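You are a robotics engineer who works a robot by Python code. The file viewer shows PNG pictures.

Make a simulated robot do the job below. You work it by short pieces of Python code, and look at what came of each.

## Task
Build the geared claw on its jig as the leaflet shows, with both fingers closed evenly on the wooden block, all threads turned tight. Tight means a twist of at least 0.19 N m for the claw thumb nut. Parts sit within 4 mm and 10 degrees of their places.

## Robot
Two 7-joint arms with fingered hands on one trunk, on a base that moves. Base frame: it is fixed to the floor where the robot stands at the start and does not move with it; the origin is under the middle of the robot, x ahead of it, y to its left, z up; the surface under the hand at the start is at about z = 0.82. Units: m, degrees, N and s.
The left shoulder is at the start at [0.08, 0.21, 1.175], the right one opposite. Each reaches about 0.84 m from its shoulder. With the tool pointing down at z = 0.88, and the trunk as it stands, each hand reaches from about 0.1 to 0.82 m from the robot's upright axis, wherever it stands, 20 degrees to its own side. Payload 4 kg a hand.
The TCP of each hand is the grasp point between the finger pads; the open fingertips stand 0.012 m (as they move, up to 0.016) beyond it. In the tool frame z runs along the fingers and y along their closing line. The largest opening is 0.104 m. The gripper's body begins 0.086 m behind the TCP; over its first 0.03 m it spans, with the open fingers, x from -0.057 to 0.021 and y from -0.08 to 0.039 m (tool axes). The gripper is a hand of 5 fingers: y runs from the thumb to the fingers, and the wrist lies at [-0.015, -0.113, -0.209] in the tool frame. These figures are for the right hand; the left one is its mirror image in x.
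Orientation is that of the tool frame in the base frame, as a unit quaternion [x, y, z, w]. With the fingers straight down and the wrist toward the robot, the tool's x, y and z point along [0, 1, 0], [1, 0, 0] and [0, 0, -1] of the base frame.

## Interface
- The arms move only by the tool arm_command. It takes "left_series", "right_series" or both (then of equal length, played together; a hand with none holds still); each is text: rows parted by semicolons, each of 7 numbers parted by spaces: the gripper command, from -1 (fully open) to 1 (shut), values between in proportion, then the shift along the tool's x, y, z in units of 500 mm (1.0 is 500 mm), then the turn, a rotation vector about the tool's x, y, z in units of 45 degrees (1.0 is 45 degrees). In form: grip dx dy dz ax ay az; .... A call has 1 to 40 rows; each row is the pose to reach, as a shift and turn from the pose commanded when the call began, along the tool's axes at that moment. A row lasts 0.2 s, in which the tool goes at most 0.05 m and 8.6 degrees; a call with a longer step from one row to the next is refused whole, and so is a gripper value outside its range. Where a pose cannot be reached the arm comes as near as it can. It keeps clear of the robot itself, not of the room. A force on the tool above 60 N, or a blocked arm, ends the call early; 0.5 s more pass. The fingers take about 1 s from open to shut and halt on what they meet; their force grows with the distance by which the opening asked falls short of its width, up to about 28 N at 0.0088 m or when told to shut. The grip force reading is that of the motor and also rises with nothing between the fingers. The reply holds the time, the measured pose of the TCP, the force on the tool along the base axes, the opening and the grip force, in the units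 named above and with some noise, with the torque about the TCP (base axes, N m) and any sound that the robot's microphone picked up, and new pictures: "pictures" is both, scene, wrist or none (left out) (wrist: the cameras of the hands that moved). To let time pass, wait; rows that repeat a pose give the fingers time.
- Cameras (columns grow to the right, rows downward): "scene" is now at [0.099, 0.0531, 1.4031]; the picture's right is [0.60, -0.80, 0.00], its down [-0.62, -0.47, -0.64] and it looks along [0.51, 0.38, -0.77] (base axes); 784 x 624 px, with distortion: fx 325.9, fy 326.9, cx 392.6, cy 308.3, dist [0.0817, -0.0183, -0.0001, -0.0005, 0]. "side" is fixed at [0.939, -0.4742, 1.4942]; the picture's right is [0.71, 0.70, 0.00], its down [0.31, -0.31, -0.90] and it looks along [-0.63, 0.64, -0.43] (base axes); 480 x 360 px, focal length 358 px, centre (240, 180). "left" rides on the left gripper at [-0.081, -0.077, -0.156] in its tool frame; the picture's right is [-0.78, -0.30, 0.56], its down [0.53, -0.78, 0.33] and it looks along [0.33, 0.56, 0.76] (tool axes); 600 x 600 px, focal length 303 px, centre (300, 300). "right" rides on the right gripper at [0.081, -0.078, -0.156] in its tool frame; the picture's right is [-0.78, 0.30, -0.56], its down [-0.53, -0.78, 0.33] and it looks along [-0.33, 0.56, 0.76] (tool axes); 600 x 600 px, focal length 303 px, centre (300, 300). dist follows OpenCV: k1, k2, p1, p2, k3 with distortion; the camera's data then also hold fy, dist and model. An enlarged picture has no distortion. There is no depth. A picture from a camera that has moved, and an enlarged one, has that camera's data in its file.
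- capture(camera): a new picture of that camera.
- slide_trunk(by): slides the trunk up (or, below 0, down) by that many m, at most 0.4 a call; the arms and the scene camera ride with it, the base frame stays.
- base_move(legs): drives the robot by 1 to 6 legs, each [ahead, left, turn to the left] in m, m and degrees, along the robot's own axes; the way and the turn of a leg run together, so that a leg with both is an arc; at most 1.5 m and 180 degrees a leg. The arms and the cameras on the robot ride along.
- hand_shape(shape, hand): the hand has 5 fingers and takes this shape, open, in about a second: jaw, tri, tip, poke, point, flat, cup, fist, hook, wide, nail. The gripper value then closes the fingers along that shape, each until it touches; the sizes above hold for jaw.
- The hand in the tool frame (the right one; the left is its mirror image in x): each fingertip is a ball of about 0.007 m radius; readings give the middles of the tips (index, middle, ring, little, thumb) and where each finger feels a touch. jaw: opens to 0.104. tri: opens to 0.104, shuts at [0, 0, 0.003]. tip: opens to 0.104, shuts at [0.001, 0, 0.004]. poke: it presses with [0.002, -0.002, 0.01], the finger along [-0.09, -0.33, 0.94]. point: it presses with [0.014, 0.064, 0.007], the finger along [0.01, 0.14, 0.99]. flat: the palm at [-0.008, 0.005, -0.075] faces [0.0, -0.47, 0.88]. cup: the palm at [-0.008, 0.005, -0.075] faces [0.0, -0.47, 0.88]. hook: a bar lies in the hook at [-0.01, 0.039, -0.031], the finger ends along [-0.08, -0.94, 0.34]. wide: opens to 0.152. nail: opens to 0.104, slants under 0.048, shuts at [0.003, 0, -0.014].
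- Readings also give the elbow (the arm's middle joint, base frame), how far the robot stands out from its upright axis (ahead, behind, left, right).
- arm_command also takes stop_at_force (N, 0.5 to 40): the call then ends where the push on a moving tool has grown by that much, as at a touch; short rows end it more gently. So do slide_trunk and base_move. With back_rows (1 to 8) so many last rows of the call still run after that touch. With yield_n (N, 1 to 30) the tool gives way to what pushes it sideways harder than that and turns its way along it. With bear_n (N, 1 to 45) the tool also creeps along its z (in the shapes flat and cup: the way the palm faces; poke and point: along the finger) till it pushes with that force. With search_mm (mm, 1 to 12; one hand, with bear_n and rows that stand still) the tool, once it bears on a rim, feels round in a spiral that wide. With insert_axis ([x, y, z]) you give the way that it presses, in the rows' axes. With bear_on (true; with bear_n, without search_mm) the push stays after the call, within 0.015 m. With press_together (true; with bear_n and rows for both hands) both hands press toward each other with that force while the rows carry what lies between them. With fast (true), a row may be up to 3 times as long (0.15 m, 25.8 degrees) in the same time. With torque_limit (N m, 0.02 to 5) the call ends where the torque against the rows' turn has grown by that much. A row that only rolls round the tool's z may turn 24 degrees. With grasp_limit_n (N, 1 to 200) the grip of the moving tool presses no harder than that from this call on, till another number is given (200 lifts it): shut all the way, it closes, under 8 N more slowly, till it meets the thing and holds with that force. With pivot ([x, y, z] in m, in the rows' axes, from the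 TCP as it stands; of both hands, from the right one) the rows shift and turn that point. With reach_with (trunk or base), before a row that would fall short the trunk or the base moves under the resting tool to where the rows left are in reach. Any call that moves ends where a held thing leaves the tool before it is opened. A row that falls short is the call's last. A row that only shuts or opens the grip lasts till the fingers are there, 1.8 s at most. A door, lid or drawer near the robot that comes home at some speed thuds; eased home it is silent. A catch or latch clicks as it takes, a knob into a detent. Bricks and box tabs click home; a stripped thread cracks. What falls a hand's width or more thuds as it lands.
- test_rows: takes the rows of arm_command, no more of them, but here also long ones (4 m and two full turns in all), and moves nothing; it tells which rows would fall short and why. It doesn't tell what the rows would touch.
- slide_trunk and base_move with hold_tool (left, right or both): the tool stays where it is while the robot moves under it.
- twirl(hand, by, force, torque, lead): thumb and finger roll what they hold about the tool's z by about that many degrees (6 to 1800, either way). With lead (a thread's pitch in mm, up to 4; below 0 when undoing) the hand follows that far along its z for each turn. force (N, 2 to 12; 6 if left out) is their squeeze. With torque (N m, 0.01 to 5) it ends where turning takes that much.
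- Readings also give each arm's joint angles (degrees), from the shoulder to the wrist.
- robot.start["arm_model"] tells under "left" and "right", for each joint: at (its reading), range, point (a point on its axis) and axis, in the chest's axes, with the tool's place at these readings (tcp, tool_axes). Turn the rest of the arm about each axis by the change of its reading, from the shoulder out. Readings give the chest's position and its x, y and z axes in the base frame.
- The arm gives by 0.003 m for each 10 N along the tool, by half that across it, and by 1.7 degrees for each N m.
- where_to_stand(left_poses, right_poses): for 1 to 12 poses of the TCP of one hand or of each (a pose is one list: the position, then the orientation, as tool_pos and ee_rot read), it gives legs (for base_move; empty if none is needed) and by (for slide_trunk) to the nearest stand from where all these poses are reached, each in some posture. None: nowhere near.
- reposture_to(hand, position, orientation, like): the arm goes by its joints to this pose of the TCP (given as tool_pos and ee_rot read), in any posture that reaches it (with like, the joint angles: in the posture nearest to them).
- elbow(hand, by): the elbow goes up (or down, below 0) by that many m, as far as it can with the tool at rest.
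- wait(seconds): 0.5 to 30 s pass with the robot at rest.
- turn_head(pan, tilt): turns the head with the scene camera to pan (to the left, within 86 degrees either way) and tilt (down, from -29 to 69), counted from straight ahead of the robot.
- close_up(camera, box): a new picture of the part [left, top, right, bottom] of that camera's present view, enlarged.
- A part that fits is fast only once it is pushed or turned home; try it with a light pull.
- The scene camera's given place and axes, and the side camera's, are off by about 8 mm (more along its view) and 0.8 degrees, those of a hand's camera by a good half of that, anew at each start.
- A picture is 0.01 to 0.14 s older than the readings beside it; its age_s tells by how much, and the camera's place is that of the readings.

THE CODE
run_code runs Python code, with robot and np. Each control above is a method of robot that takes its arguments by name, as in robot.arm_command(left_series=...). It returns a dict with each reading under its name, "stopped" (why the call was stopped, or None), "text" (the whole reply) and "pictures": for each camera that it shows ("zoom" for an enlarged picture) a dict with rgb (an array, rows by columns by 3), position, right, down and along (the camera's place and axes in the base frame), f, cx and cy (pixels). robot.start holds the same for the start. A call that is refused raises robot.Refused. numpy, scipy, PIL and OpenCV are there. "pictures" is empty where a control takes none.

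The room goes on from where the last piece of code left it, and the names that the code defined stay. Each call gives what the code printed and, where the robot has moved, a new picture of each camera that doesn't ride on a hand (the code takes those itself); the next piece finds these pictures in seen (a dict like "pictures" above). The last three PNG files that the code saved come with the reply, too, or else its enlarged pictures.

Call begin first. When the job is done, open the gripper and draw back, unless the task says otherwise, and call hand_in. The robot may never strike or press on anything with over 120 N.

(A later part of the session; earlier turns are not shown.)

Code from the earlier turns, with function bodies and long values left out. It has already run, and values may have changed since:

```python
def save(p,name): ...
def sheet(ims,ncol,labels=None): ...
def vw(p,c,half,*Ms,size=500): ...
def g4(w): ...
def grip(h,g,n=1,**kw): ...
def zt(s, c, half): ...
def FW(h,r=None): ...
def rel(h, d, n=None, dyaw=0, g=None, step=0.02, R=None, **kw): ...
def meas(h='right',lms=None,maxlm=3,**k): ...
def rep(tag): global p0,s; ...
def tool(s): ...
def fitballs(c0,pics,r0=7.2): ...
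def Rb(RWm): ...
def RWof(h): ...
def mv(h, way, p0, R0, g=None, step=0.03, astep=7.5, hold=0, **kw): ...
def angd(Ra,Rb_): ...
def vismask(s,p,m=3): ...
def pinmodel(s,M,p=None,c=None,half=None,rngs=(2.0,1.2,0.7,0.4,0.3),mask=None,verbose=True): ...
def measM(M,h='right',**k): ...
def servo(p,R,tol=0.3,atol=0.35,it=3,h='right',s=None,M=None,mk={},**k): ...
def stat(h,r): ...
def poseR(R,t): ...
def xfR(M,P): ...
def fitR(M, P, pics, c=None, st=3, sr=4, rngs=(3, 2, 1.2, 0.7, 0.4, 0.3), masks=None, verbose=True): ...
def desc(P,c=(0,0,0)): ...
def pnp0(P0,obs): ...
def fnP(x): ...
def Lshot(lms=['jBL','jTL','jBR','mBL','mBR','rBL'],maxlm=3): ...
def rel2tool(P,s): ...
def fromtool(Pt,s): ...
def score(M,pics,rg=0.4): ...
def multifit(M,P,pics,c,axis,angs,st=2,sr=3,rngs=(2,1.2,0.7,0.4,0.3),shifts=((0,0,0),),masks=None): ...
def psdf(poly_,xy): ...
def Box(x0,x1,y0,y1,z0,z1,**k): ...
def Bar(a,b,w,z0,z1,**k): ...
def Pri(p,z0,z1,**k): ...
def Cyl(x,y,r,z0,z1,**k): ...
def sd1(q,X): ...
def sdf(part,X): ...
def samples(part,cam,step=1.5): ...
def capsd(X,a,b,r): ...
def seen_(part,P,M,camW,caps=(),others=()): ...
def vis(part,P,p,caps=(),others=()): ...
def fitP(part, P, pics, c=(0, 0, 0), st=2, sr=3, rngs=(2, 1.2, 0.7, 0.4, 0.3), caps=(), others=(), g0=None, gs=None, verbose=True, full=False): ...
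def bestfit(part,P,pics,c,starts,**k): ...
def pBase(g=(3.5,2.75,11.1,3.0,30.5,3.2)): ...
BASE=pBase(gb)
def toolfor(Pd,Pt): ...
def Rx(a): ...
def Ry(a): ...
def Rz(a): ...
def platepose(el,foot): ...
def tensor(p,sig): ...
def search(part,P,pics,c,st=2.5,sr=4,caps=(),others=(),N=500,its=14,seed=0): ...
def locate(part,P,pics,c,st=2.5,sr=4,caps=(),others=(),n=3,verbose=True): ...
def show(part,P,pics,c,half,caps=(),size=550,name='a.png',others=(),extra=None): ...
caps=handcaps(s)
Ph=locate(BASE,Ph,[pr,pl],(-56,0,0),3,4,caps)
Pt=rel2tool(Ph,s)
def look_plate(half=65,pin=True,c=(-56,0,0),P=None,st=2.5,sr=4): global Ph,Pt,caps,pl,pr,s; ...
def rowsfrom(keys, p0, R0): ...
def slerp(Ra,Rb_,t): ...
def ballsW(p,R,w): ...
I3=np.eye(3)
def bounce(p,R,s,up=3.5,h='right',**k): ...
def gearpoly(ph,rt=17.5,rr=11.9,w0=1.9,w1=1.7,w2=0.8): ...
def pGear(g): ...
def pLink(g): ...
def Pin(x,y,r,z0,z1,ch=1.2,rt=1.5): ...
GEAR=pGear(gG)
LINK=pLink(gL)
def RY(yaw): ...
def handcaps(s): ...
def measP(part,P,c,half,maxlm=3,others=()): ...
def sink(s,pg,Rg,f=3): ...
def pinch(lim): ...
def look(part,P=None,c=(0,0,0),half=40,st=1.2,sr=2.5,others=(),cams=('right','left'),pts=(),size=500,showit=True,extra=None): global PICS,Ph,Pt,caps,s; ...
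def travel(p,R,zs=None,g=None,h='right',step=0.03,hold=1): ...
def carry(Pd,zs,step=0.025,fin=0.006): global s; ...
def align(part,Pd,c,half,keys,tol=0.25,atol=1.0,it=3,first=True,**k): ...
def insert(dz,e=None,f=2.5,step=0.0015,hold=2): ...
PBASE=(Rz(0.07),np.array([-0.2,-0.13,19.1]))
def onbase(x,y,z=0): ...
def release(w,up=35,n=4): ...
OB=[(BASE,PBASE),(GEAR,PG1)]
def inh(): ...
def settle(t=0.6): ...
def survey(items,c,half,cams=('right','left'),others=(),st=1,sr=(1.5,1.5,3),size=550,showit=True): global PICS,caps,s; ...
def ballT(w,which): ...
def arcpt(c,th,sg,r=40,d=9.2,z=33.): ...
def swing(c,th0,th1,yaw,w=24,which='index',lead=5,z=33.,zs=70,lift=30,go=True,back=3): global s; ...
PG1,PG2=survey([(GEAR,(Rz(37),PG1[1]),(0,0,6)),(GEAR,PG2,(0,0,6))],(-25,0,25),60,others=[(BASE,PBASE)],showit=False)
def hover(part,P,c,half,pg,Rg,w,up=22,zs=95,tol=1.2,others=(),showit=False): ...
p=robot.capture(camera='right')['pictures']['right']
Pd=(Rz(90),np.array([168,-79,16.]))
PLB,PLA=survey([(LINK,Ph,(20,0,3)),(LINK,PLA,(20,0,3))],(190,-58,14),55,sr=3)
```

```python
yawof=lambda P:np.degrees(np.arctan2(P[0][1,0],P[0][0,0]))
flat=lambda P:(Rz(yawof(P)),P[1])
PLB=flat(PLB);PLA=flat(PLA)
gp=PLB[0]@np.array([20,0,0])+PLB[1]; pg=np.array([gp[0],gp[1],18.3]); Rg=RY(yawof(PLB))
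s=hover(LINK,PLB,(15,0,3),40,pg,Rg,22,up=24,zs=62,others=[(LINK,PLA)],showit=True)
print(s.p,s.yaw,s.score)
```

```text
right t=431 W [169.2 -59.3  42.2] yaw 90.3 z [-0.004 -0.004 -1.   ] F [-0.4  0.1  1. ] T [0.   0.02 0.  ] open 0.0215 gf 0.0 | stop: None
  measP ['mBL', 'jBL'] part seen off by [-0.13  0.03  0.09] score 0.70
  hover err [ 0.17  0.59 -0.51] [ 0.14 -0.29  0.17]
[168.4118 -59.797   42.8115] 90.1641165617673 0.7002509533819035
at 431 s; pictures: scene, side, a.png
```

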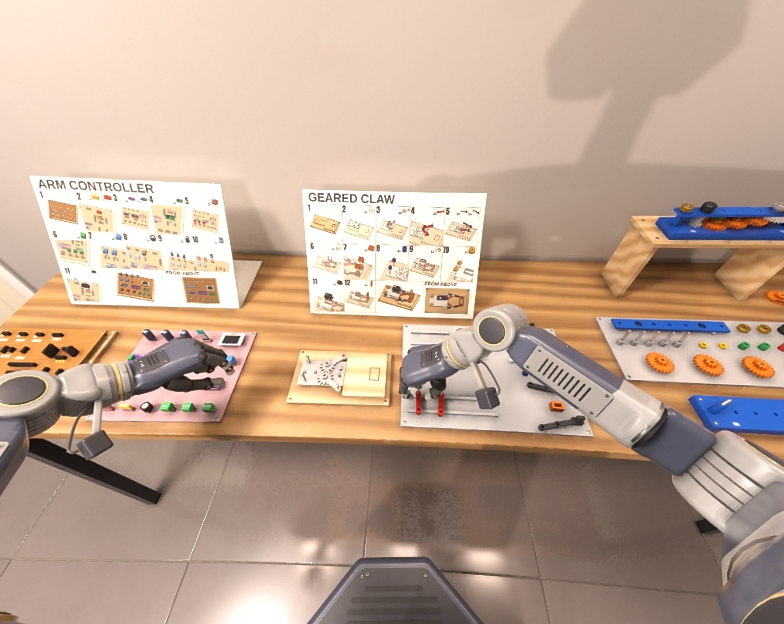

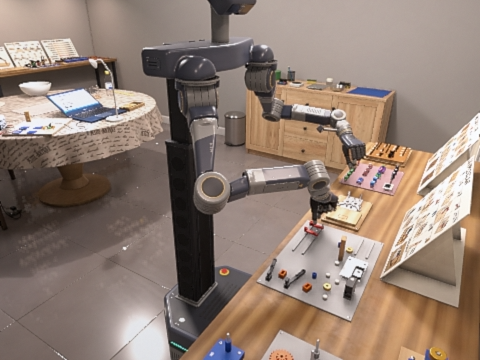

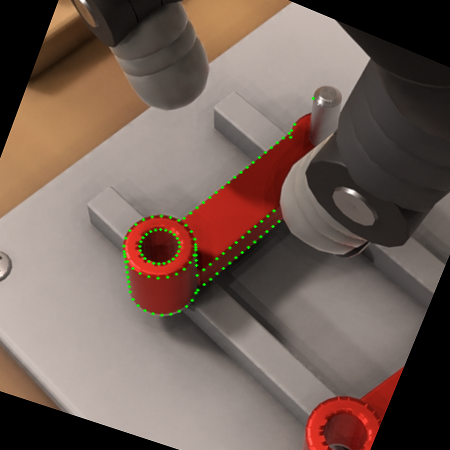

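```python
sink(s,pg,Rg); settle(0.5)
look(LINK,PLB,(15,0,3),38,others=[(LINK,PLA)],showit=False); print(s.p)
pinch(8)
r=rel('right',[0,0,8],step=0.003,hold=1); stat('right',r); settle(0.5)
look(LINK,None,(15,0,3),38,st=2,sr=4,others=[(LINK,PLA)],pts=[(40,0,0)]); print(inh())
```

```text
F [-0.1 -0.1  0.2] T [-0.03 -0.02  0.01] open 0.0215 gf 0.0 touch [] z [168.7 -57.1  19.6] 
  locate [0.67 0.67 0.67] moved [-0.15  0.08  0.19] [ 0.3  -0.74 -0.37]
  ['mBL', 'jBL', 'jTL'] in tool [ 4.93 -0.46  5.03] [ 0.007  0.008 -1.   ] | W at [168.5  -79.11  10.71] yaw 89.97 up [-0.013 -0.005  1.   ]
[167.9692 -59.1936  18.8058]
  F [-0.   0.  -0.2] T [-0.02 -0.01 -0.01] open 0.0053 gf 7.6 touch [(0, [0.1, 4.1, 4.4]), (4, [0.4, -4.6, 3.1])] z [168.7 -57.   19.7] 
  F [ 0.2 -0.4 -0.5] T [0.01 0.01 0.01] open 0.0053 gf 7.8 touch [(0, [1.0, 4.7, 3.6]), (4, [-0.1, -5.1, 3.4])] z [166.8 -58.9  24.6] 
  locate [0.71 0.71 0.7 ] moved [ 0.45 -0.06  0.49] [-0.08 -1.94  1.99]
  ['mBL', 'jBL', 'jTL'] in tool [ 4.99 -0.91  4.55] [ 0.006  0.041 -0.999] | W at [168.79 -79.74  18.5 ] yaw 91.96 up [-0.046 -0.005  0.999] [167.43 -39.76  18.62]
yaw in tool 178.22
at 438 s; pictures: scene, side, a.png
```

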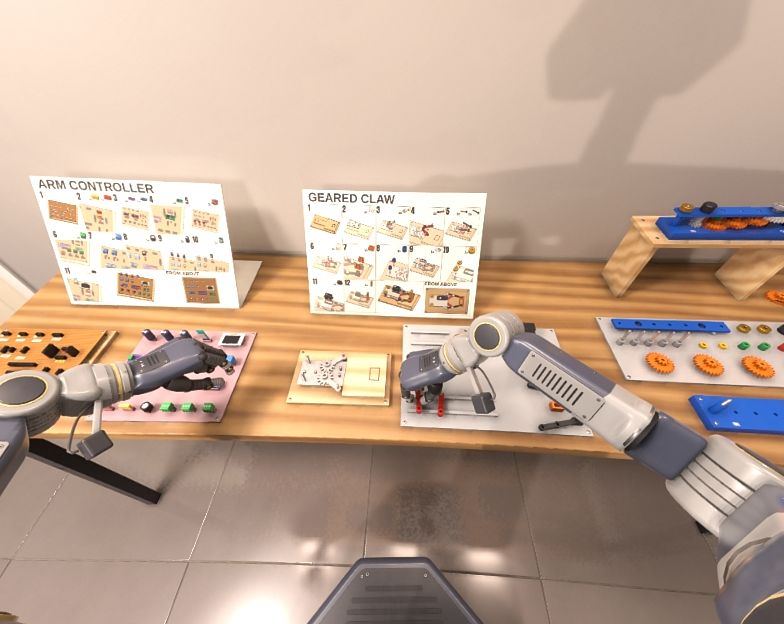

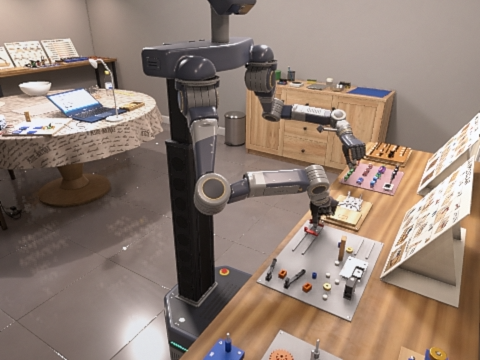

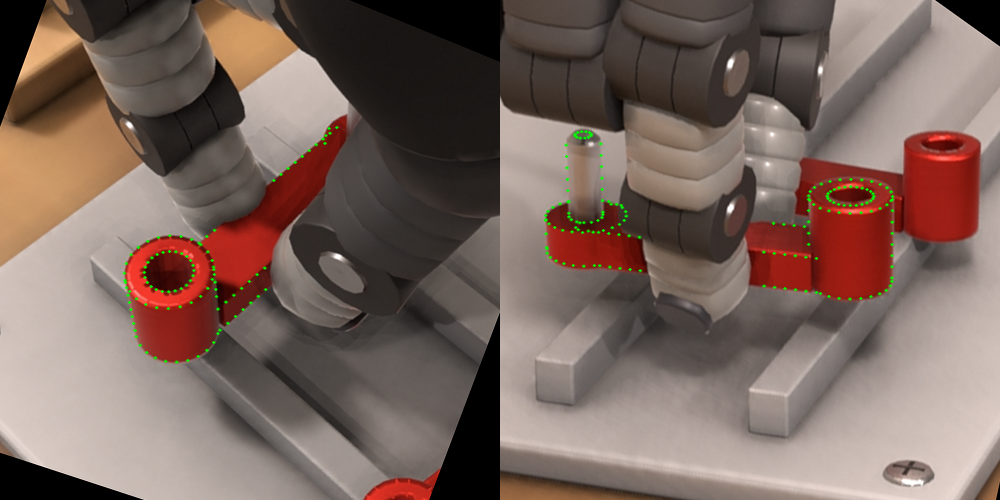

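```python
OB=[(BASE,PBASE),(GEAR,PG1),(GEAR,PG2)]
c1=onbase(-2,8); print(c1)
Pd=(Rz(15),np.r_[c1[:2],34.5])
r=carry(Pd,55,step=0.018); settle(0.6)
e=align(LINK,Pd,(10,0,3),38,[(0,0,0)],tol=0.3,atol=2.0,it=2,st=2,sr=4,others=OB,pts=[(40,0,0)]); print(inh())
```

```text
[-2.2098  7.8676 19.1   ]
  F [ 0.7  0.7 -0.3] T [-0.01  0.01  0.02] open 0.0054 gf 8.2 touch [(0, [1.4, 4.3, 4.5]), (4, [-0.1, -5.5, 2.7])] z [15.3 15.1 55.7] 
  F [-0.6  0.2  0.3] T [0.   0.   0.04] open 0.0054 gf 7.8 touch [(0, [1.2, 3.8, 3.6]), (4, [0.1, -5.4, 2.8])] z [16.5 13.1 43. ] 
  locate [0.7 0.7 0.7] moved [-0.11  0.18 -0.18] [-0.64 -0.06 -0.11]
  ['jBL', 'jBR', 'jTL'] in tool [10.05 -0.87  4.76] [ 0.005  0.052 -0.999] | W at [-2.38  8.14 34.29] yaw 14.96 up [0.001 0.01  1.   ] [36.27 18.47 34.17]
  align err [[-0.17, 0.28, -0.21]] [ 0.58 -0.03  0.04]
  locate [0.71 0.71 0.71] moved [0.01 0.03 0.01] [-0.07 -0.08 -0.08]
  ['jBL', 'jBR', 'jTL'] in tool [10.04 -0.85  4.75] [ 0.006  0.054 -0.999] | W at [-2.01  7.74 35.12] yaw 14.89 up [-0.001  0.004  1.   ] [36.65 18.02 35.13]
  align err [[0.2, -0.13, 0.62]] [0.22 0.08 0.11]
yaw in tool 178.42
at 445 s; pictures: scene, side, a.png
```

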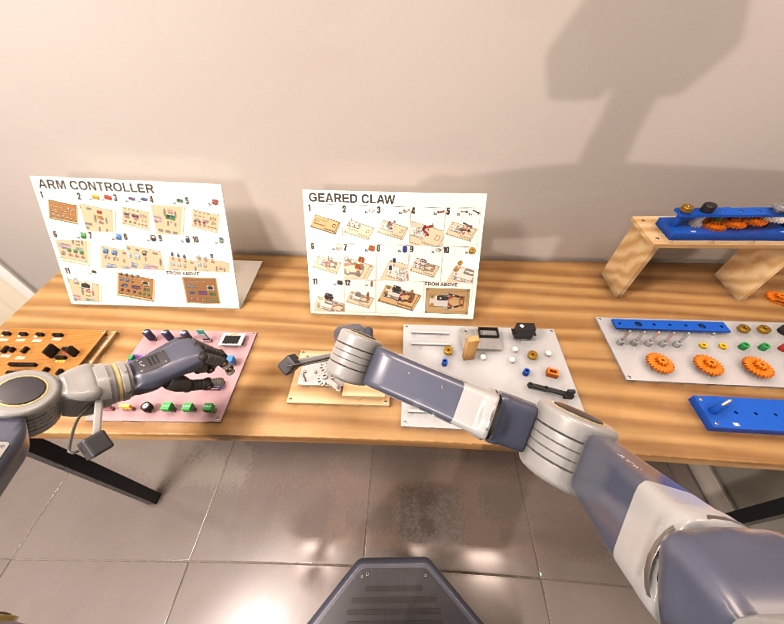

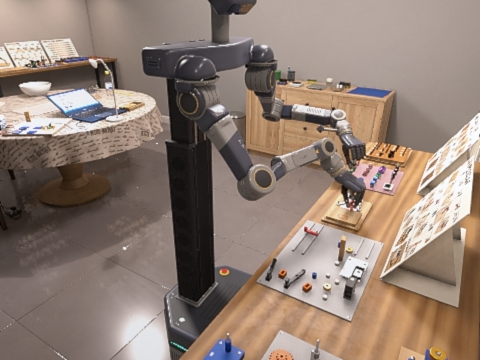

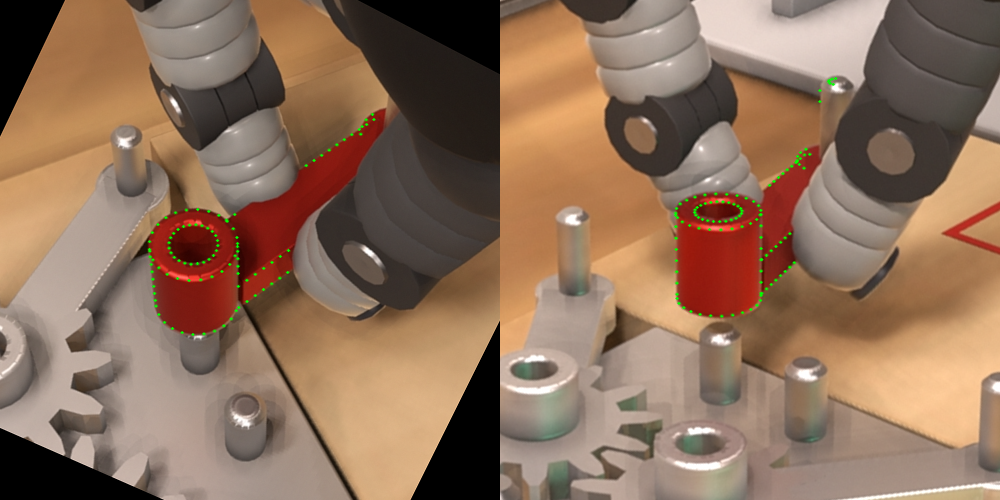

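```python
print(s.p)
insert(9.8,e,f=2.5); settle(0.5)
look(LINK,None,(10,0,3),38,st=2,sr=4,others=OB,pts=[(40,0,0)]); print(s.p)
```

```text
[17.3049 13.2309 42.8639]
  F [ 0.5 -0.  -0.1] T [ 0.01 -0.01  0.01] open 0.0054 gf 8.2 touch [(0, [1.3, 4.5, 4.2]), (4, [0.2, -5.9, 3.7])] z [17.1 14.  33.1] 
  locate [0.69 0.69 0.69] moved [ 0.07 -0.08  0.04] [0.15 0.2  0.4 ]
  ['jBL', 'rBR', 'jBR'] in tool [ 9.99 -0.94  4.71] [ 0.003  0.051 -0.999] | W at [-2.27  8.09 25.4 ] yaw 15.29 up [0.003 0.002 1.   ] [36.32 18.64 25.26]
[16.9713 13.733  33.0491]
at 447 s; pictures: scene, side, a.png
```

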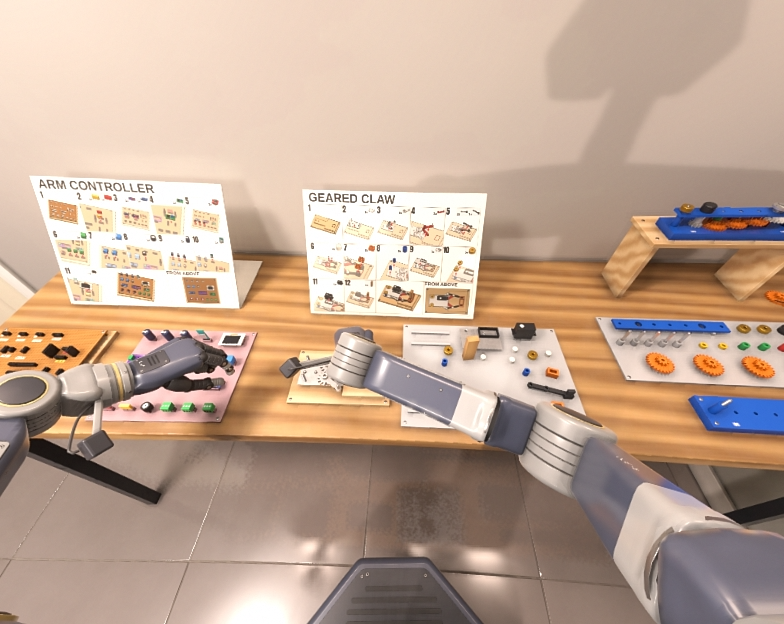

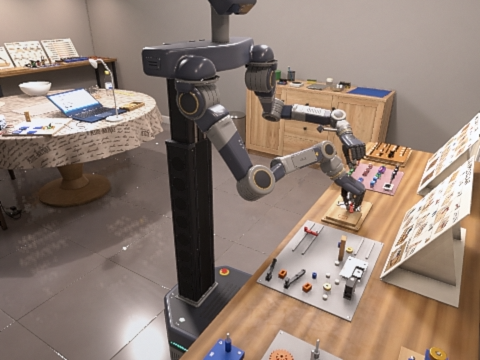

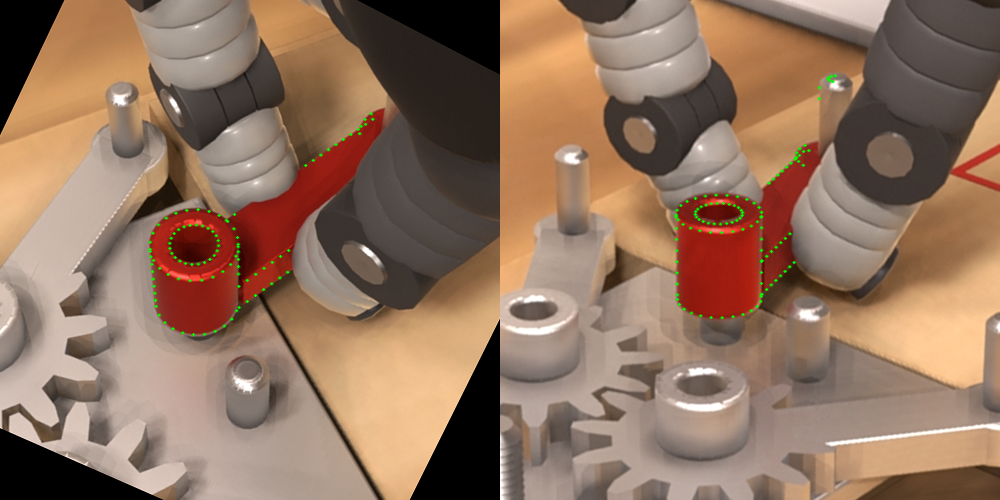

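```python
release(18,up=32); settle(0.5)
PL1,=survey([(LINK,(Rz(15),np.r_[c1[:2],20.5]),(10,0,3))],(12,12,25),45,others=OB,st=2.5,sr=5)
```

```text
F [ 0.2  0.2 -0. ] T [ 0.02 -0.01  0.  ] open 0.0171 gf 0.1 touch [] z [17.1 14.  33.3] 
  locate [0.74 0.74 0.73] moved [-0.21 -0.1  -0.91] [-0.05 -0.13 -0.05]
    at [-2.42  7.77 19.57] yaw 14.95 up [-0.002  0.001  1.   ]
at 451 s; pictures: scene, side, a.png
```

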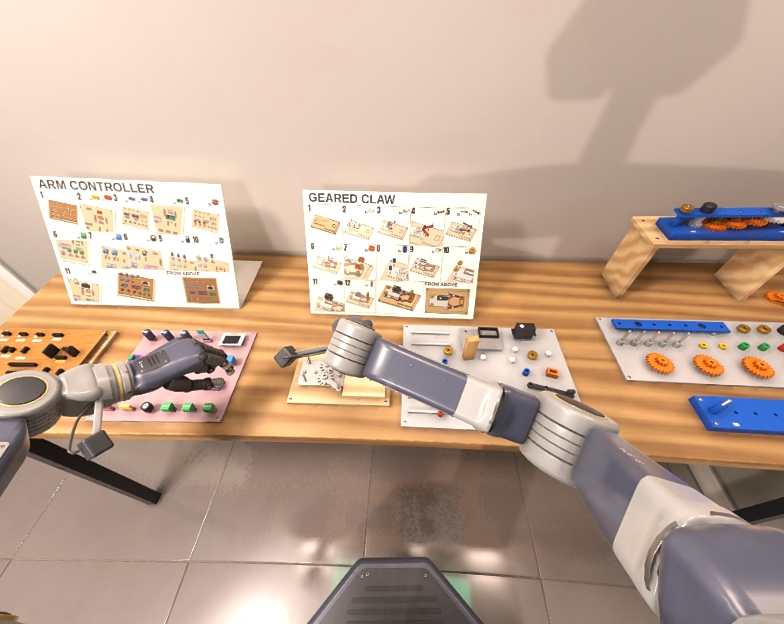

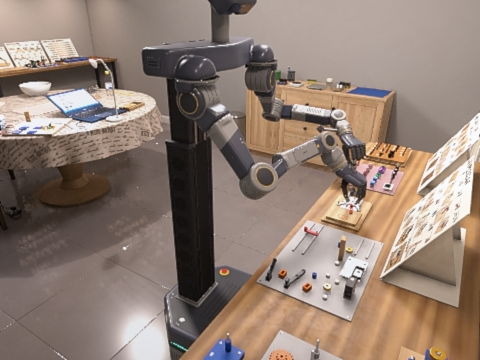

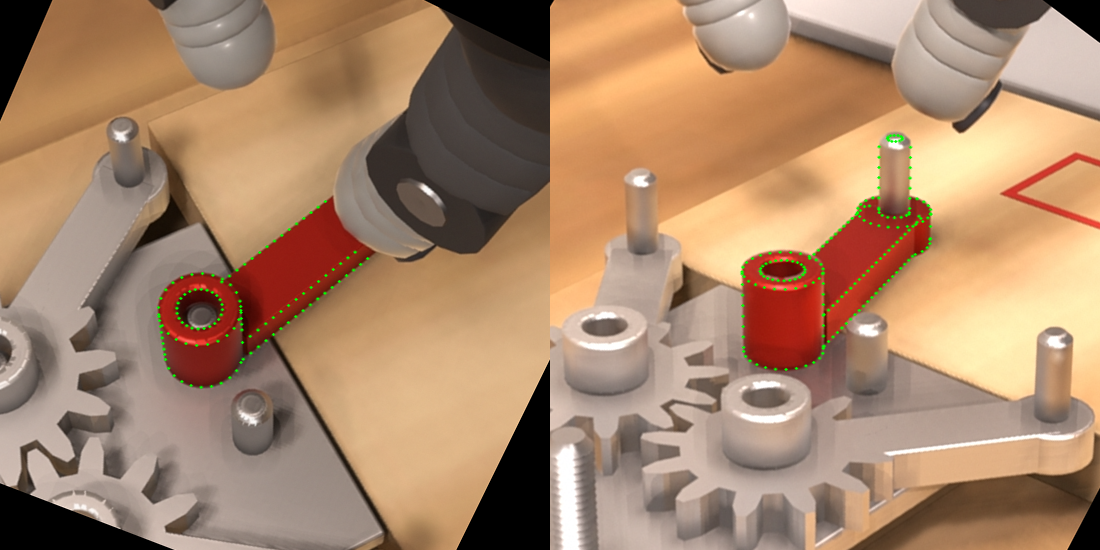

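```python
swing(c1[:2],15,36.5,25,w=24,which='thumb',zs=66); settle(0.5)
PL1,PG1,PG2=survey([(LINK,(Rz(36.5),np.r_[c1[:2],19.6]),(10,0,3)),(GEAR,PG1,(10,0,3)),(GEAR,PG2,(10,0,3))],(-5,5,25),60,others=[(BASE,PBASE)],st=1,sr=(1,1,4))
```

```text
right t=453 W [30.7 21.4 45.8] yaw 25.0 z [ 0.001 -0.006 -1.   ] F [-0.9 -0.3 -0.6] T [-0.02  0.   -0.03] open 0.0219 gf 0.1 | stop: None
  F [-0.2 -0.1  0. ] T [ 0.01 -0.04  0.02] open 0.0219 gf 0.1 touch [] z [26.  42.6 36.4] 
  locate [0.65 0.65 0.65] moved [ 0.2   0.43 -0.07] [ 0.27 -0.03  1.64]
    at [-1.83  8.08 19.49] yaw 38.13 up [-0.    -0.005  1.   ]
  locate [0.67 0.67 0.67] moved [-0.17  0.18  0.07] [ 0.13 -0.01  0.29]
    at [-31.96  14.92  19.65] yaw 36.81 up [-0.002  0.001  1.   ]
  locate [0.64 0.64 0.64] moved [-0.    0.21  0.06] [-0.05 -0.04  0.33]
    at [-31.93 -15.25  19.64] yaw -36.82 up [0.    0.001 1.   ]
at 460 s; pictures: scene, side, a.png
```

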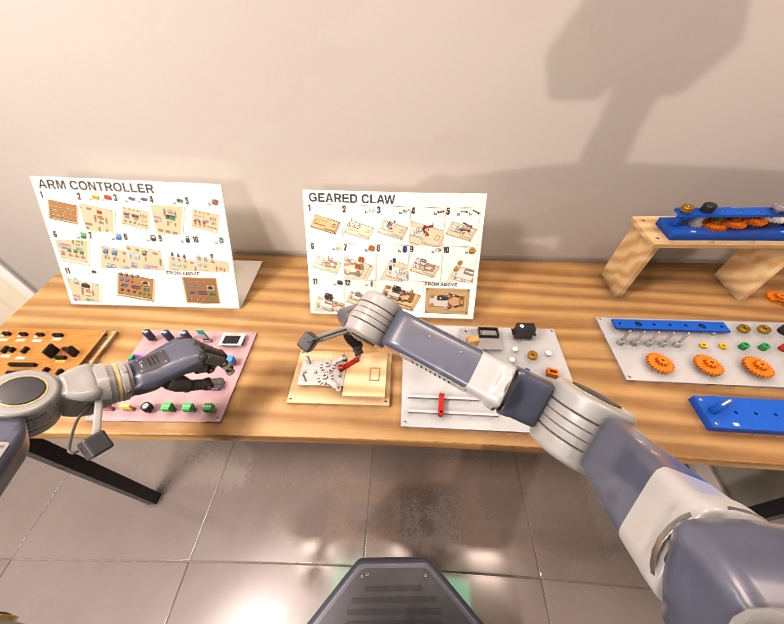

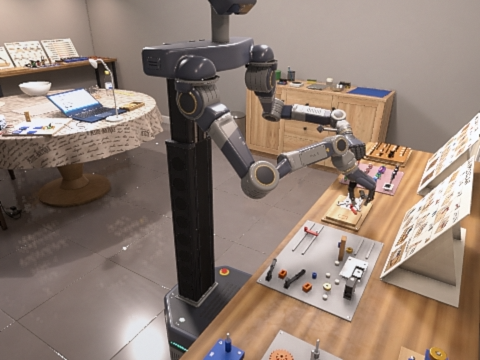

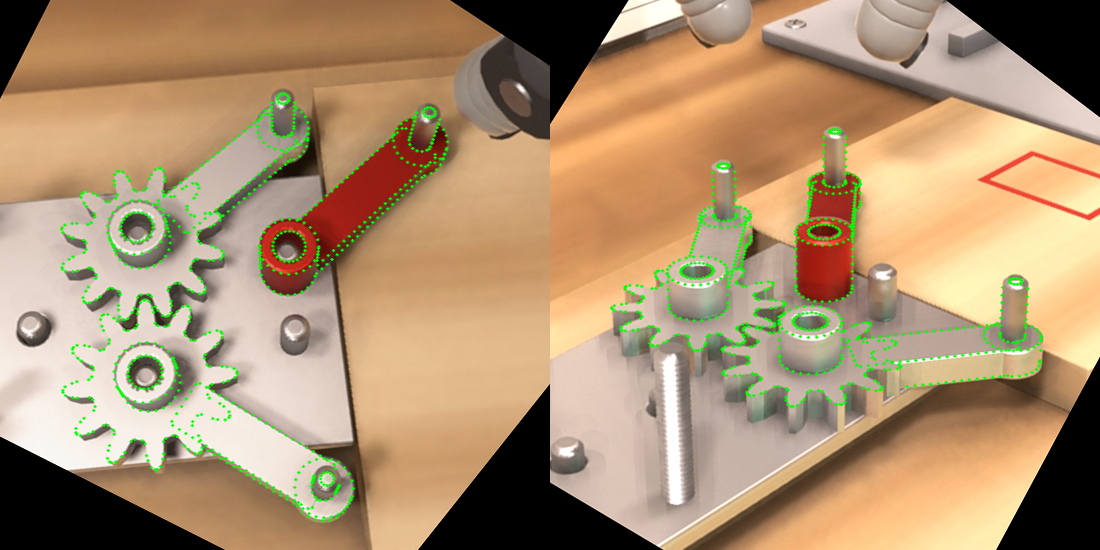

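```python
OB=[(BASE,PBASE),(GEAR,PG1),(GEAR,PG2),(LINK,PL1)]
gp=PLA[0]@np.array([21,0,0])+PLA[1]; pg=np.array([gp[0],gp[1],18.2]); Rg=RY(yawof(PLA))
s=hover(LINK,PLA,(15,0,3),40,pg,Rg,22,up=24,zs=66,showit=True)
assert s.score>0.4
sink(s,pg,Rg); settle(0.5)
look(LINK,PLA,(15,0,3),38,showit=False); print(s.p)
pinch(8)
r=rel('right',[0,0,8],step=0.003,hold=1); stat('right',r); settle(0.5)
look(LINK,None,(15,0,3),38,st=2,sr=4,pts=[(40,0,0)]); print(inh())
```

```text
right t=463 W [214.4 -59.8  41.9] yaw 83.5 z [-0.002 -0.002 -1.   ] F [-0.6  0.6  0.1] T [-0.03  0.02  0.  ] open 0.0211 gf 0.1 | stop: None
  measP ['mBL', 'jBR', 'rBL'] part seen off by [-0.06  0.06  0.09] score 0.66
  hover err [-0.25  0.65 -0.54] [ 0.09 -0.15  0.09]
  F [-0.3 -0.2  0.1] T [-0.02 -0.01 -0.02] open 0.0211 gf 0.1 touch [] z [216.1 -58.6  18.3] 
  locate [0.67 0.67 0.67] moved [-0.15  0.    0.2 ] [-0.04 -0.96 -0.29]
  ['mBL', 'jBR', 'rBL'] in tool [6.46 0.58 4.46] [-0.002  0.019 -1.   ] | W at [212.19 -80.76  10.75] yaw 83.43 up [-0.017  0.001  1.   ]
[215.1265 -59.5038  18.2366]
  F [0.2 0.  0.1] T [ 0.    0.   -0.02] open 0.0019 gf 8.1 touch [(0, [1.3, 2.4, 4.7]), (4, [0.7, -7.2, 2.4])] z [216.  -58.7  18.4] 
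  F [ 0.2 -0.   1.1] T [ 0.01 -0.02  0.02] open 0.0014 gf 7.8 touch [(0, [0.7, 3.3, 4.8]), (4, [1.1, -7.5, 3.6])] z [215.4 -58.8  26.2] 
  locate [0.7  0.7  0.35] moved [ 2.7  -0.76 -0.19] [ 0.2  -2.11  0.99]
  ['mBL', 'jBR', 'rBL'] in tool [ 6.93 -2.19  4.64] [ 0.006  0.055 -0.998] | W at [215.05 -81.08  18.37] yaw 84.43 up [-0.054 -0.003  0.999] [218.93 -41.27  18.71]
yaw in tool 179.53
at 471 s; pictures: scene, side, a.png
```

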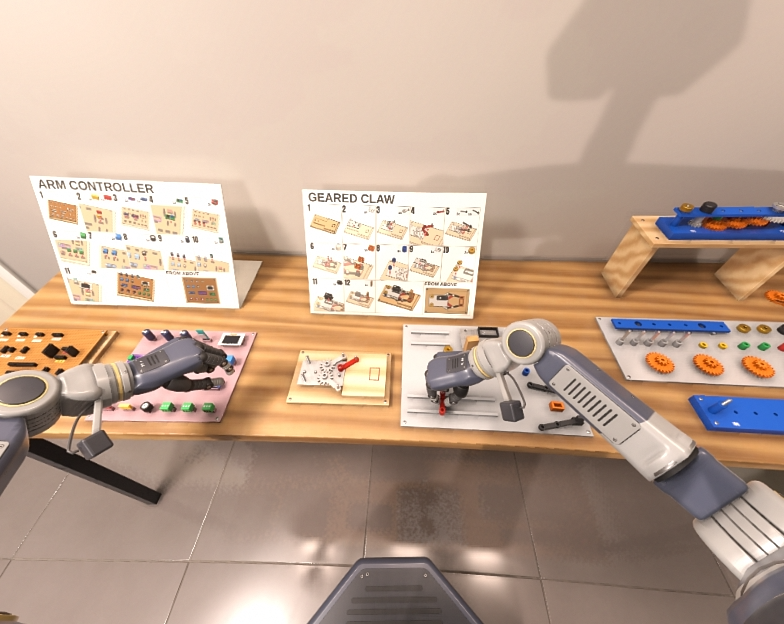

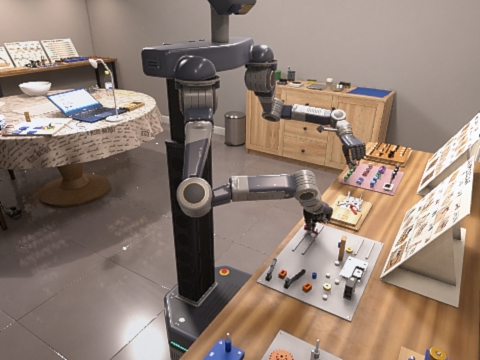

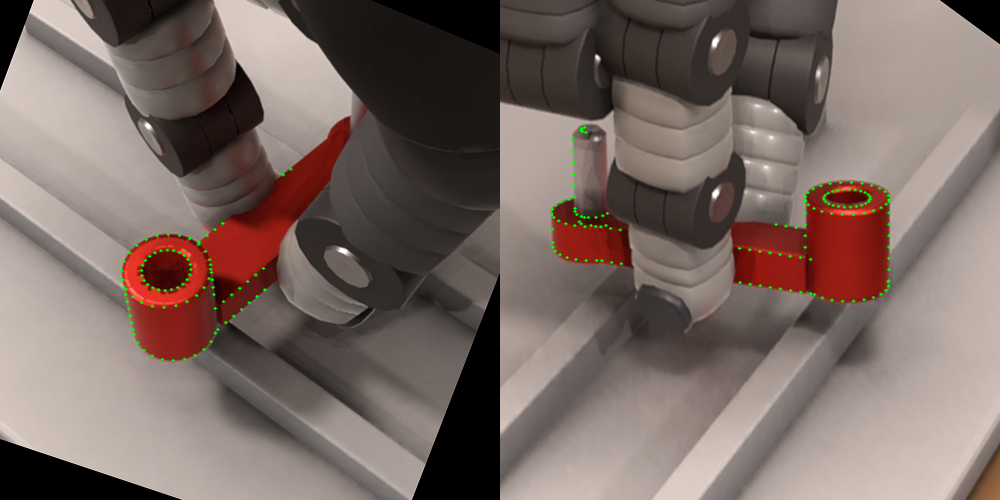

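```python
c2=onbase(-2,-8); print(c2)
Pd=(Rz(-15),np.r_[c2[:2],34.5])
r=carry(Pd,58,step=0.018); settle(0.6)
e=align(LINK,Pd,(10,0,3),38,[(0,0,0)],tol=0.3,atol=2.0,it=3,st=2,sr=4,others=OB,pts=[(40,0,0)]); print(inh(),s.p)
```

```text
[-2.1902 -8.1324 19.1   ]
  F [0.1 0.1 0. ] T [ 0.01 -0.01 -0.04] open 0.0018 gf 8.9 touch [(0, [1.1, 2.4, 4.6]), (4, [-0.1, -6.1, 3.0])] z [ 20.7 -12.4  56.6] 
  F [0.8 0.4 0.6] T [ 0.01 -0.01 -0.02] open 0.0018 gf 8.0 touch [(0, [1.2, 3.8, 4.7]), (4, [0.0, -6.2, 2.4])] z [ 20.5 -10.8  41.5] 
  locate [0.71 0.71 0.65] moved [ 0.41  0.03 -0.21] [-0.62 -0.34  0.93]
  ['jBL', 'jTL', 'mBL'] in tool [11.55 -2.1   4.89] [ 0.015  0.063 -0.998] | W at [-1.39 -8.03 33.63] yaw -13.97 up [-0.013  0.005  1.   ] [ 37.42 -17.69  34.18]
  align err [[0.8, 0.1, -0.87]] [ 0.27  0.75 -1.03]
  locate [0.68 0.68 0.68] moved [-0.2   0.18 -0.06] [0.91 0.5  0.19]
  ['jBL', 'jTL', 'mBL'] in tool [11.79 -1.99  4.96] [ 0.002  0.051 -0.999] | W at [-3.3  -8.56 34.02] yaw -14.79 up [ 0.012 -0.009  1.   ] [ 35.37 -18.77  33.48]
  align err [[-1.11, -0.42, -0.48]] [-0.54 -0.66 -0.2 ]
  locate [0.71 0.71 0.71] moved [ 0.12 -0.14  0.05] [-0.45 -0.44 -0.07]
  ['jBL', 'jTL', 'mBL'] in tool [11.63 -2.09  4.9 ] [ 0.011  0.056 -0.998] | W at [-1.65 -8.55 35.22] yaw -15.36 up [-0.006  0.008  1.   ] [ 36.92 -19.14  35.53]
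  align err [[0.54, -0.41, 0.72]] [0.45 0.34 0.36]
  locate [0.68 0.68 0.64] moved [-0.12  0.15 -0.06] [0.31 0.41 0.08]
  ['jBL', 'jTL', 'mBL'] in tool [11.79 -1.98  4.97] [ 0.003  0.053 -0.999] | W at [-1.77 -7.26 34.33] yaw -14.81 up [ 0.    -0.005  1.   ] [ 36.9  -17.48  34.28]
  align err [[0.42, 0.87, -0.17]] [-0.31 -0.   -0.19]
yaw in tool 178.40 [ 19.7066 -11.5441  42.3373]
at 480 s; pictures: scene, side, a.png
```

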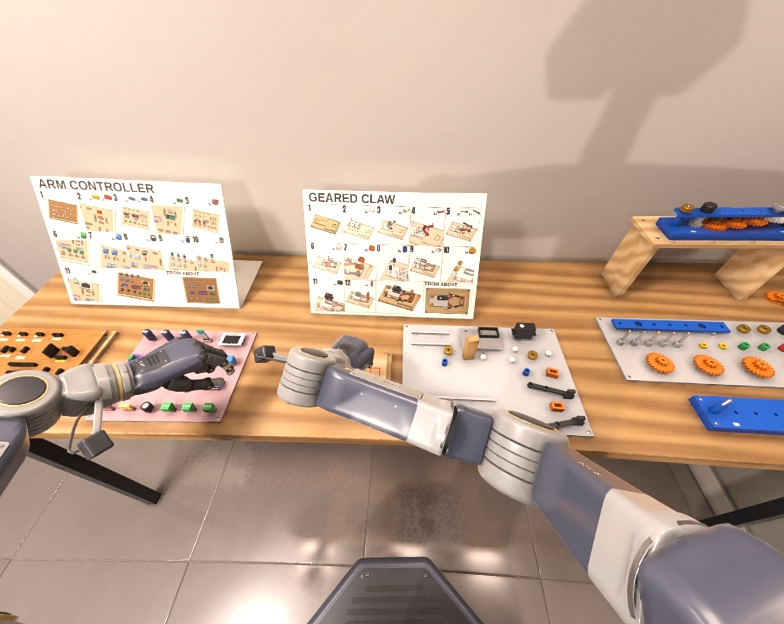

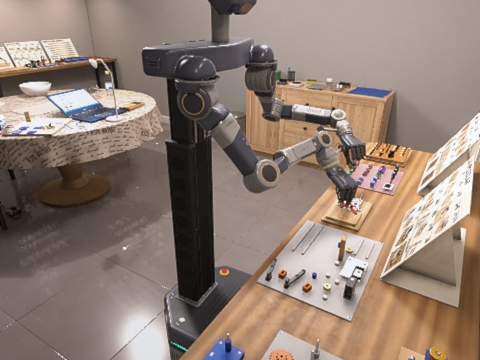

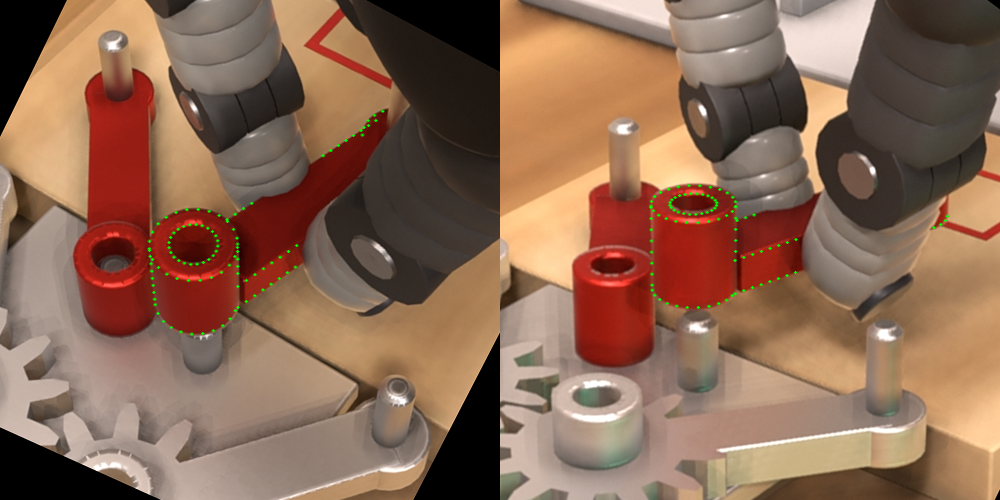

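```python
insert(2.8,e,f=2.5); settle(0.5)
Pd=(Rz(-15),np.r_[c2[:2],31.5])
e=align(LINK,Pd,(10,0,3),38,[(0,0,0)],tol=0.3,atol=2.0,it=0,st=1,sr=3,others=OB,pts=[(40,0,0)]); print(inh(),s.p)
```

```text
F [-0.2  0.1 -0.2] T [-0.03  0.01  0.05] open 0.0018 gf 7.7 touch [(0, [1.1, 2.5, 5.7]), (4, [-0.8, -5.4, 3.5])] z [ 19.1 -11.3  38.8] 
  locate [0.71 0.7  0.7 ] moved [ 0.07 -0.13  0.11] [-0.23 -0.07  0.02]
  ['jTL', 'mBL'] in tool [11.69 -2.08  4.85] [ 0.005  0.056 -0.998] | W at [-1.77 -8.52 31.29] yaw -14.80 up [-0.002 -0.001  1.   ] [ 36.9  -18.73  31.35]
  align err [[0.42, -0.38, -0.21]] [-0.07  0.1  -0.2 ]
yaw in tool 178.38 [ 19.6274 -12.6542  39.2237]
at 481 s; pictures: scene, side, a.png
```

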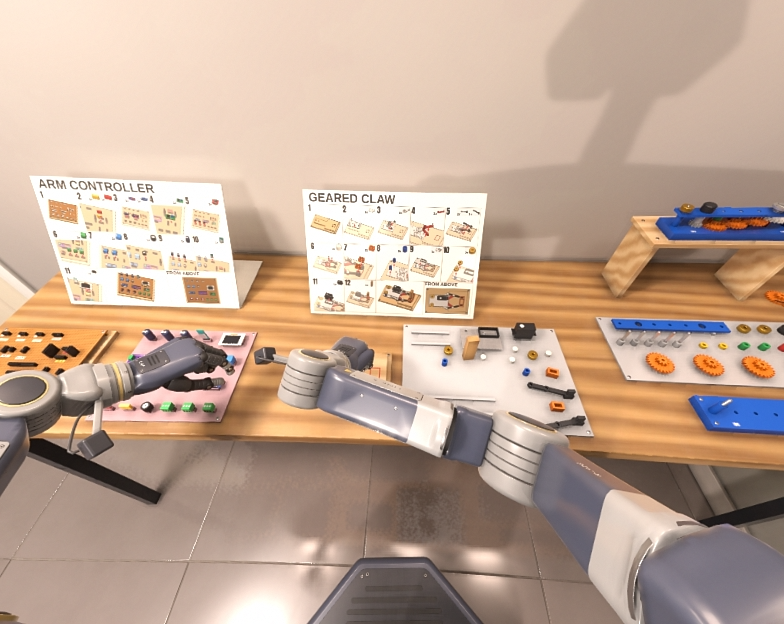

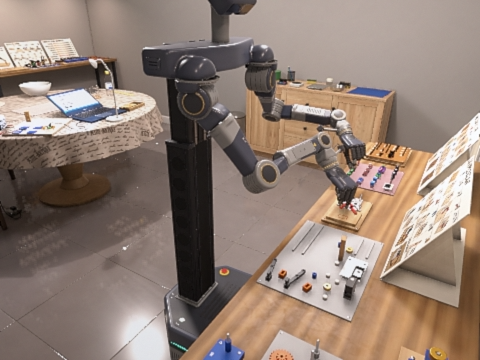

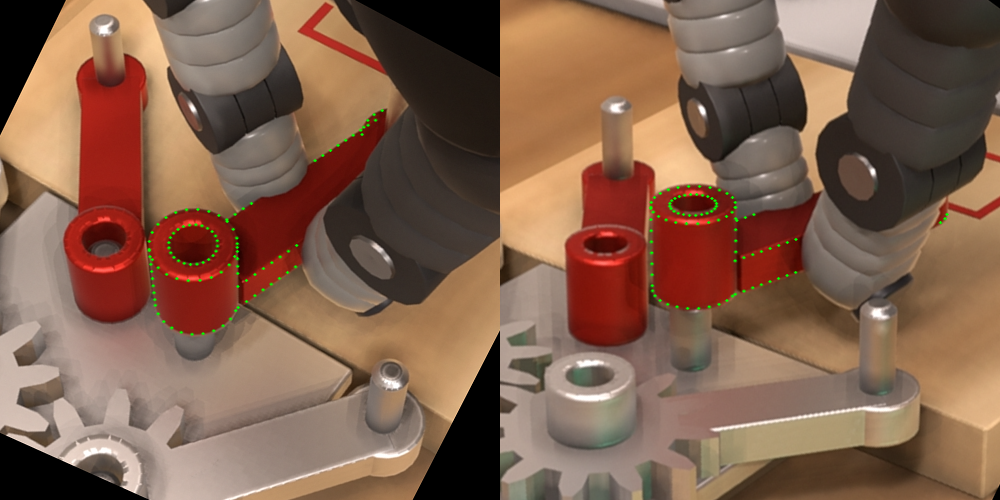

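```python
def insert(dz,e=None,f=2.5,step=0.0015,hold=2,first=0.8):
    d=np.zeros(3)
    if e is not None: d[:2]=-np.mean(e,0)[:2]
    way=[(s.p+d+[0,0,-first],s.Rt)]*(2 if e is not None else 0)+[(s.p+d+[0,0,-dz],s.Rt)]
    r=mv('right',way,s.p,s.Rt,step=step,hold=hold,stop_at_force=f); stat('right',r); return r
insert(6.2,e,f=2.5); settle(0.5)
look(LINK,None,(10,0,3),38,st=2,sr=4,others=OB,pts=[(40,0,0)]); print(s.p)
```

```text
F [ 0.1 -0.2  0.9] T [ 0.03  0.02 -0.02] open 0.0018 gf 7.6 touch [(0, [0.4, 4.0, 5.6]), (4, [0.7, -6.2, 2.3])] z [ 19.2 -12.2  33.7] 
  locate [0.75 0.75 0.23] moved [ 0.22 -0.34  2.77] [ 1.9  12.85  1.12]
  ['jBL', 'jTL', 'mBL'] in tool [11.39 -2.19  2.07] [-0.217  0.088 -0.972] | W at [-2.69 -8.27 30.88] yaw -13.79 up [ 0.222 -0.032  0.974] [ 35.17 -17.57  21.93]
[ 18.9637 -11.9283  33.6976]
at 484 s; pictures: scene, side, a.png
```

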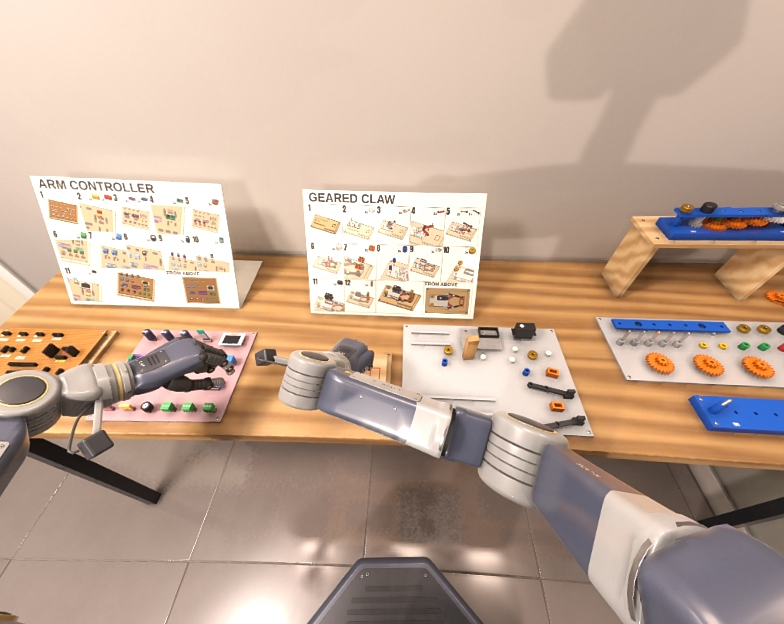

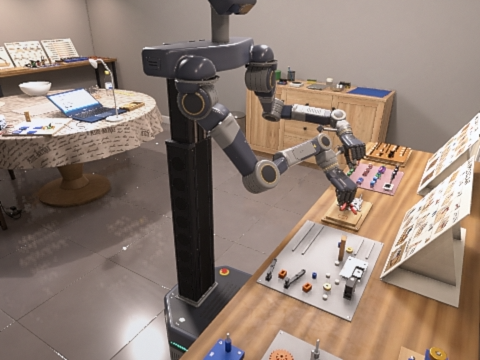

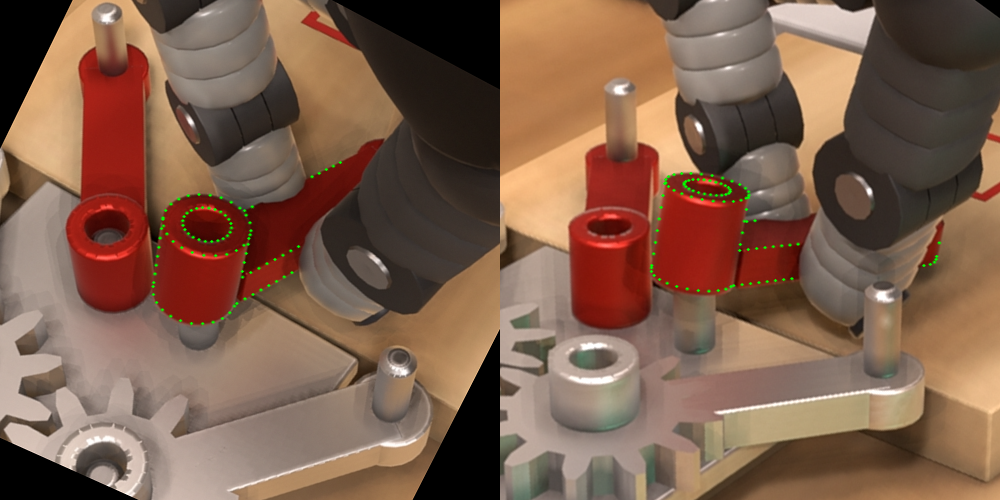

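```python
r=mv('right',[(s.p+[0,0,9],s.Rt)],s.p,s.Rt,step=0.003,hold=1); settle(0.5)
look(LINK,None,(10,0,3),38,st=1,sr=3,others=OB,pts=[(40,0,0)],showit=False)
Pd=(Rz(-15),np.r_[c2[:2],35.0])
p,R=toolfor(Pd,Pt); print(p,angd(R,RY(-15)))
r=mv('right',[(p+[0,0,3],R),(p+[0,0,3],R),(p,R)],s.p,s.Rt,step=0.003,astep=4,hold=1); settle(0.6)
look(LINK,None,(10,0,3),38,st=1,sr=3,others=OB,pts=[(40,0,0)],showit=False)
print(BASE)
def pinat(c,r=2.9,z0=19.1,z1=30.1,others=(),held=None):
    m=Pin(0,0,r,0,z1-z0); m=m if isinstance(m,list) else [m]
    ot=list(others)+([held] if held else [])
    Q=fitP(m,(I3,np.r_[c[:2],z0]),PICS,(0,0,0),(1,1,0.2),0,(1.5,1.0,0.7,0.4,0.3),caps,ot,verbose=False,full=True)
    return m,Q
m,Q=pinat(c2,others=OB[1:],held=(LINK,Ph)); print(Q[0][1],Q[2])
save(sheet([vw(p_,np.r_[c2[:2],31],18,vis(m,Q[0],p_,caps,OB[1:]+[(LINK,Ph)]),vis(LINK,Ph,p_,caps,OB),size=550) for p_ in PICS],2),'a.png')
```

```text
locate [0.69 0.68 0.24] moved [-0.34  0.09 -2.38] [ -3.22 -11.23   0.16]
  ['jBL', 'jTL', 'mBL'] in tool [11.73 -2.33  4.45] [-0.015  0.089 -0.996] | W at [-2.3  -8.63 34.38] yaw -13.71 up [0.029 0.025 0.999] [ 36.55 -18.11  33.51]
[ 19.166  -12.4267  42.814 ] [ 4.64   -2.2486 -2.655 ]
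  locate [0.7  0.7  0.67] moved [ 0.13  0.27 -0.31] [ 1.77 -1.   -0.62]
  ['jBL', 'jTL', 'mBL'] in tool [11.7  -2.07  4.78] [-0.007  0.054 -0.999] | W at [-2.85 -7.64 34.57] yaw -15.53 up [-0.016 -0.038  0.999] [ 35.69 -18.35  34.77]
[{'t': 'p', 'p': array([[-90., -30.],
       [  8., -30.],
       [  8.,  30.],
       [-90.,  30.]]), 'z': (np.float64(-3.5267481825343925), 0), 'step': 2.5}, {'t': 'c', 'c': array([-80.,   0.]), 'r': np.float64(3.2561831772897505), 'z': (np.float64(-3.5267481825343925), 0), 'neg': True}, {'t': 'c', 'c': array([-56.,   0.]), 'r': np.float64(3.2561831772897505), 'z': (np.float64(-3.5267481825343925), 0), 'neg': True}, {'t': 'c', 'c': array([-32.,  15.]), 'r': np.float64(2.9007423444611544), 'z': (0, np.float64(9.793182981101214)), 'top': False}, {'t': 'c', 'c': array([-32.,  15.]), 'r': 1.5, 'z': (np.float64(9.793182981101214), np.float64(10.993182981101214)), 'bot': False, 'side': False}, {'t': 'c', 'c': array([-2.,  8.]), 'r': np.float64(2.9007423444611544), 'z': (0, np.float64(9.793182981101214)), 'top': False}, {'t': 'c', 'c': array([-2.,  8.]), 'r': 1.5, 'z': (np.float64(9.793182981101214), np.float64(10.993182981101214)), 'bot': False, 'side': False}, {'t': 'c', 'c': array([-74.,  22.]), 'r': np.float64(2.932057596451965), 'z': (0, np.float64(28.957312329983832)), 'top': False}, {'t': 'c', 'c': array([-74.,  22.]), 'r': 1.7, 'z': (np.float64(28.957312329983832), np.float64(30.557312329983834)), 'bot': False, 'side': False}, {'t': 'c', 'c': array([-32., -15.]), 'r': np.float64(2.9007423444611544), 'z': (0, np.float64(9.793182981101214)), 'top': False}, {'t': 'c', 'c': array([-32., -15.]), 'r': 1.5, 'z': (np.float64(9.793182981101214), np.float64(10.993182981101214)), 'bot': False, 'side': False}, {'t': 'c', 'c': array([-2., -8.]), 'r':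 np.float64(2.9007423444611544), 'z': (0, np.float64(9.793182981101214)), 'top': False}, {'t': 'c', 'c': array([-2., -8.]), 'r': 1.5, 'z': (np.float64(9.793182981101214), np.float64(10.993182981101214)), 'bot': False, 'side': False}, {'t': 'c', 'c': array([-74., -22.]), 'r': np.float64(2.932057596451965), 'z': (0, np.float64(28.957312329983832)), 'top': False}, {'t': 'c', 'c': array([-74., -22.]), 'r': 1.7, 'z': (np.float64(28.957312329983832), np.float64(30.557312329983834)), 'bot': False, 'side': False}]
[-2.1306 -8.1145 19.1394] 0.6322987535357469
at 487 s; pictures: scene, side, a.png
```

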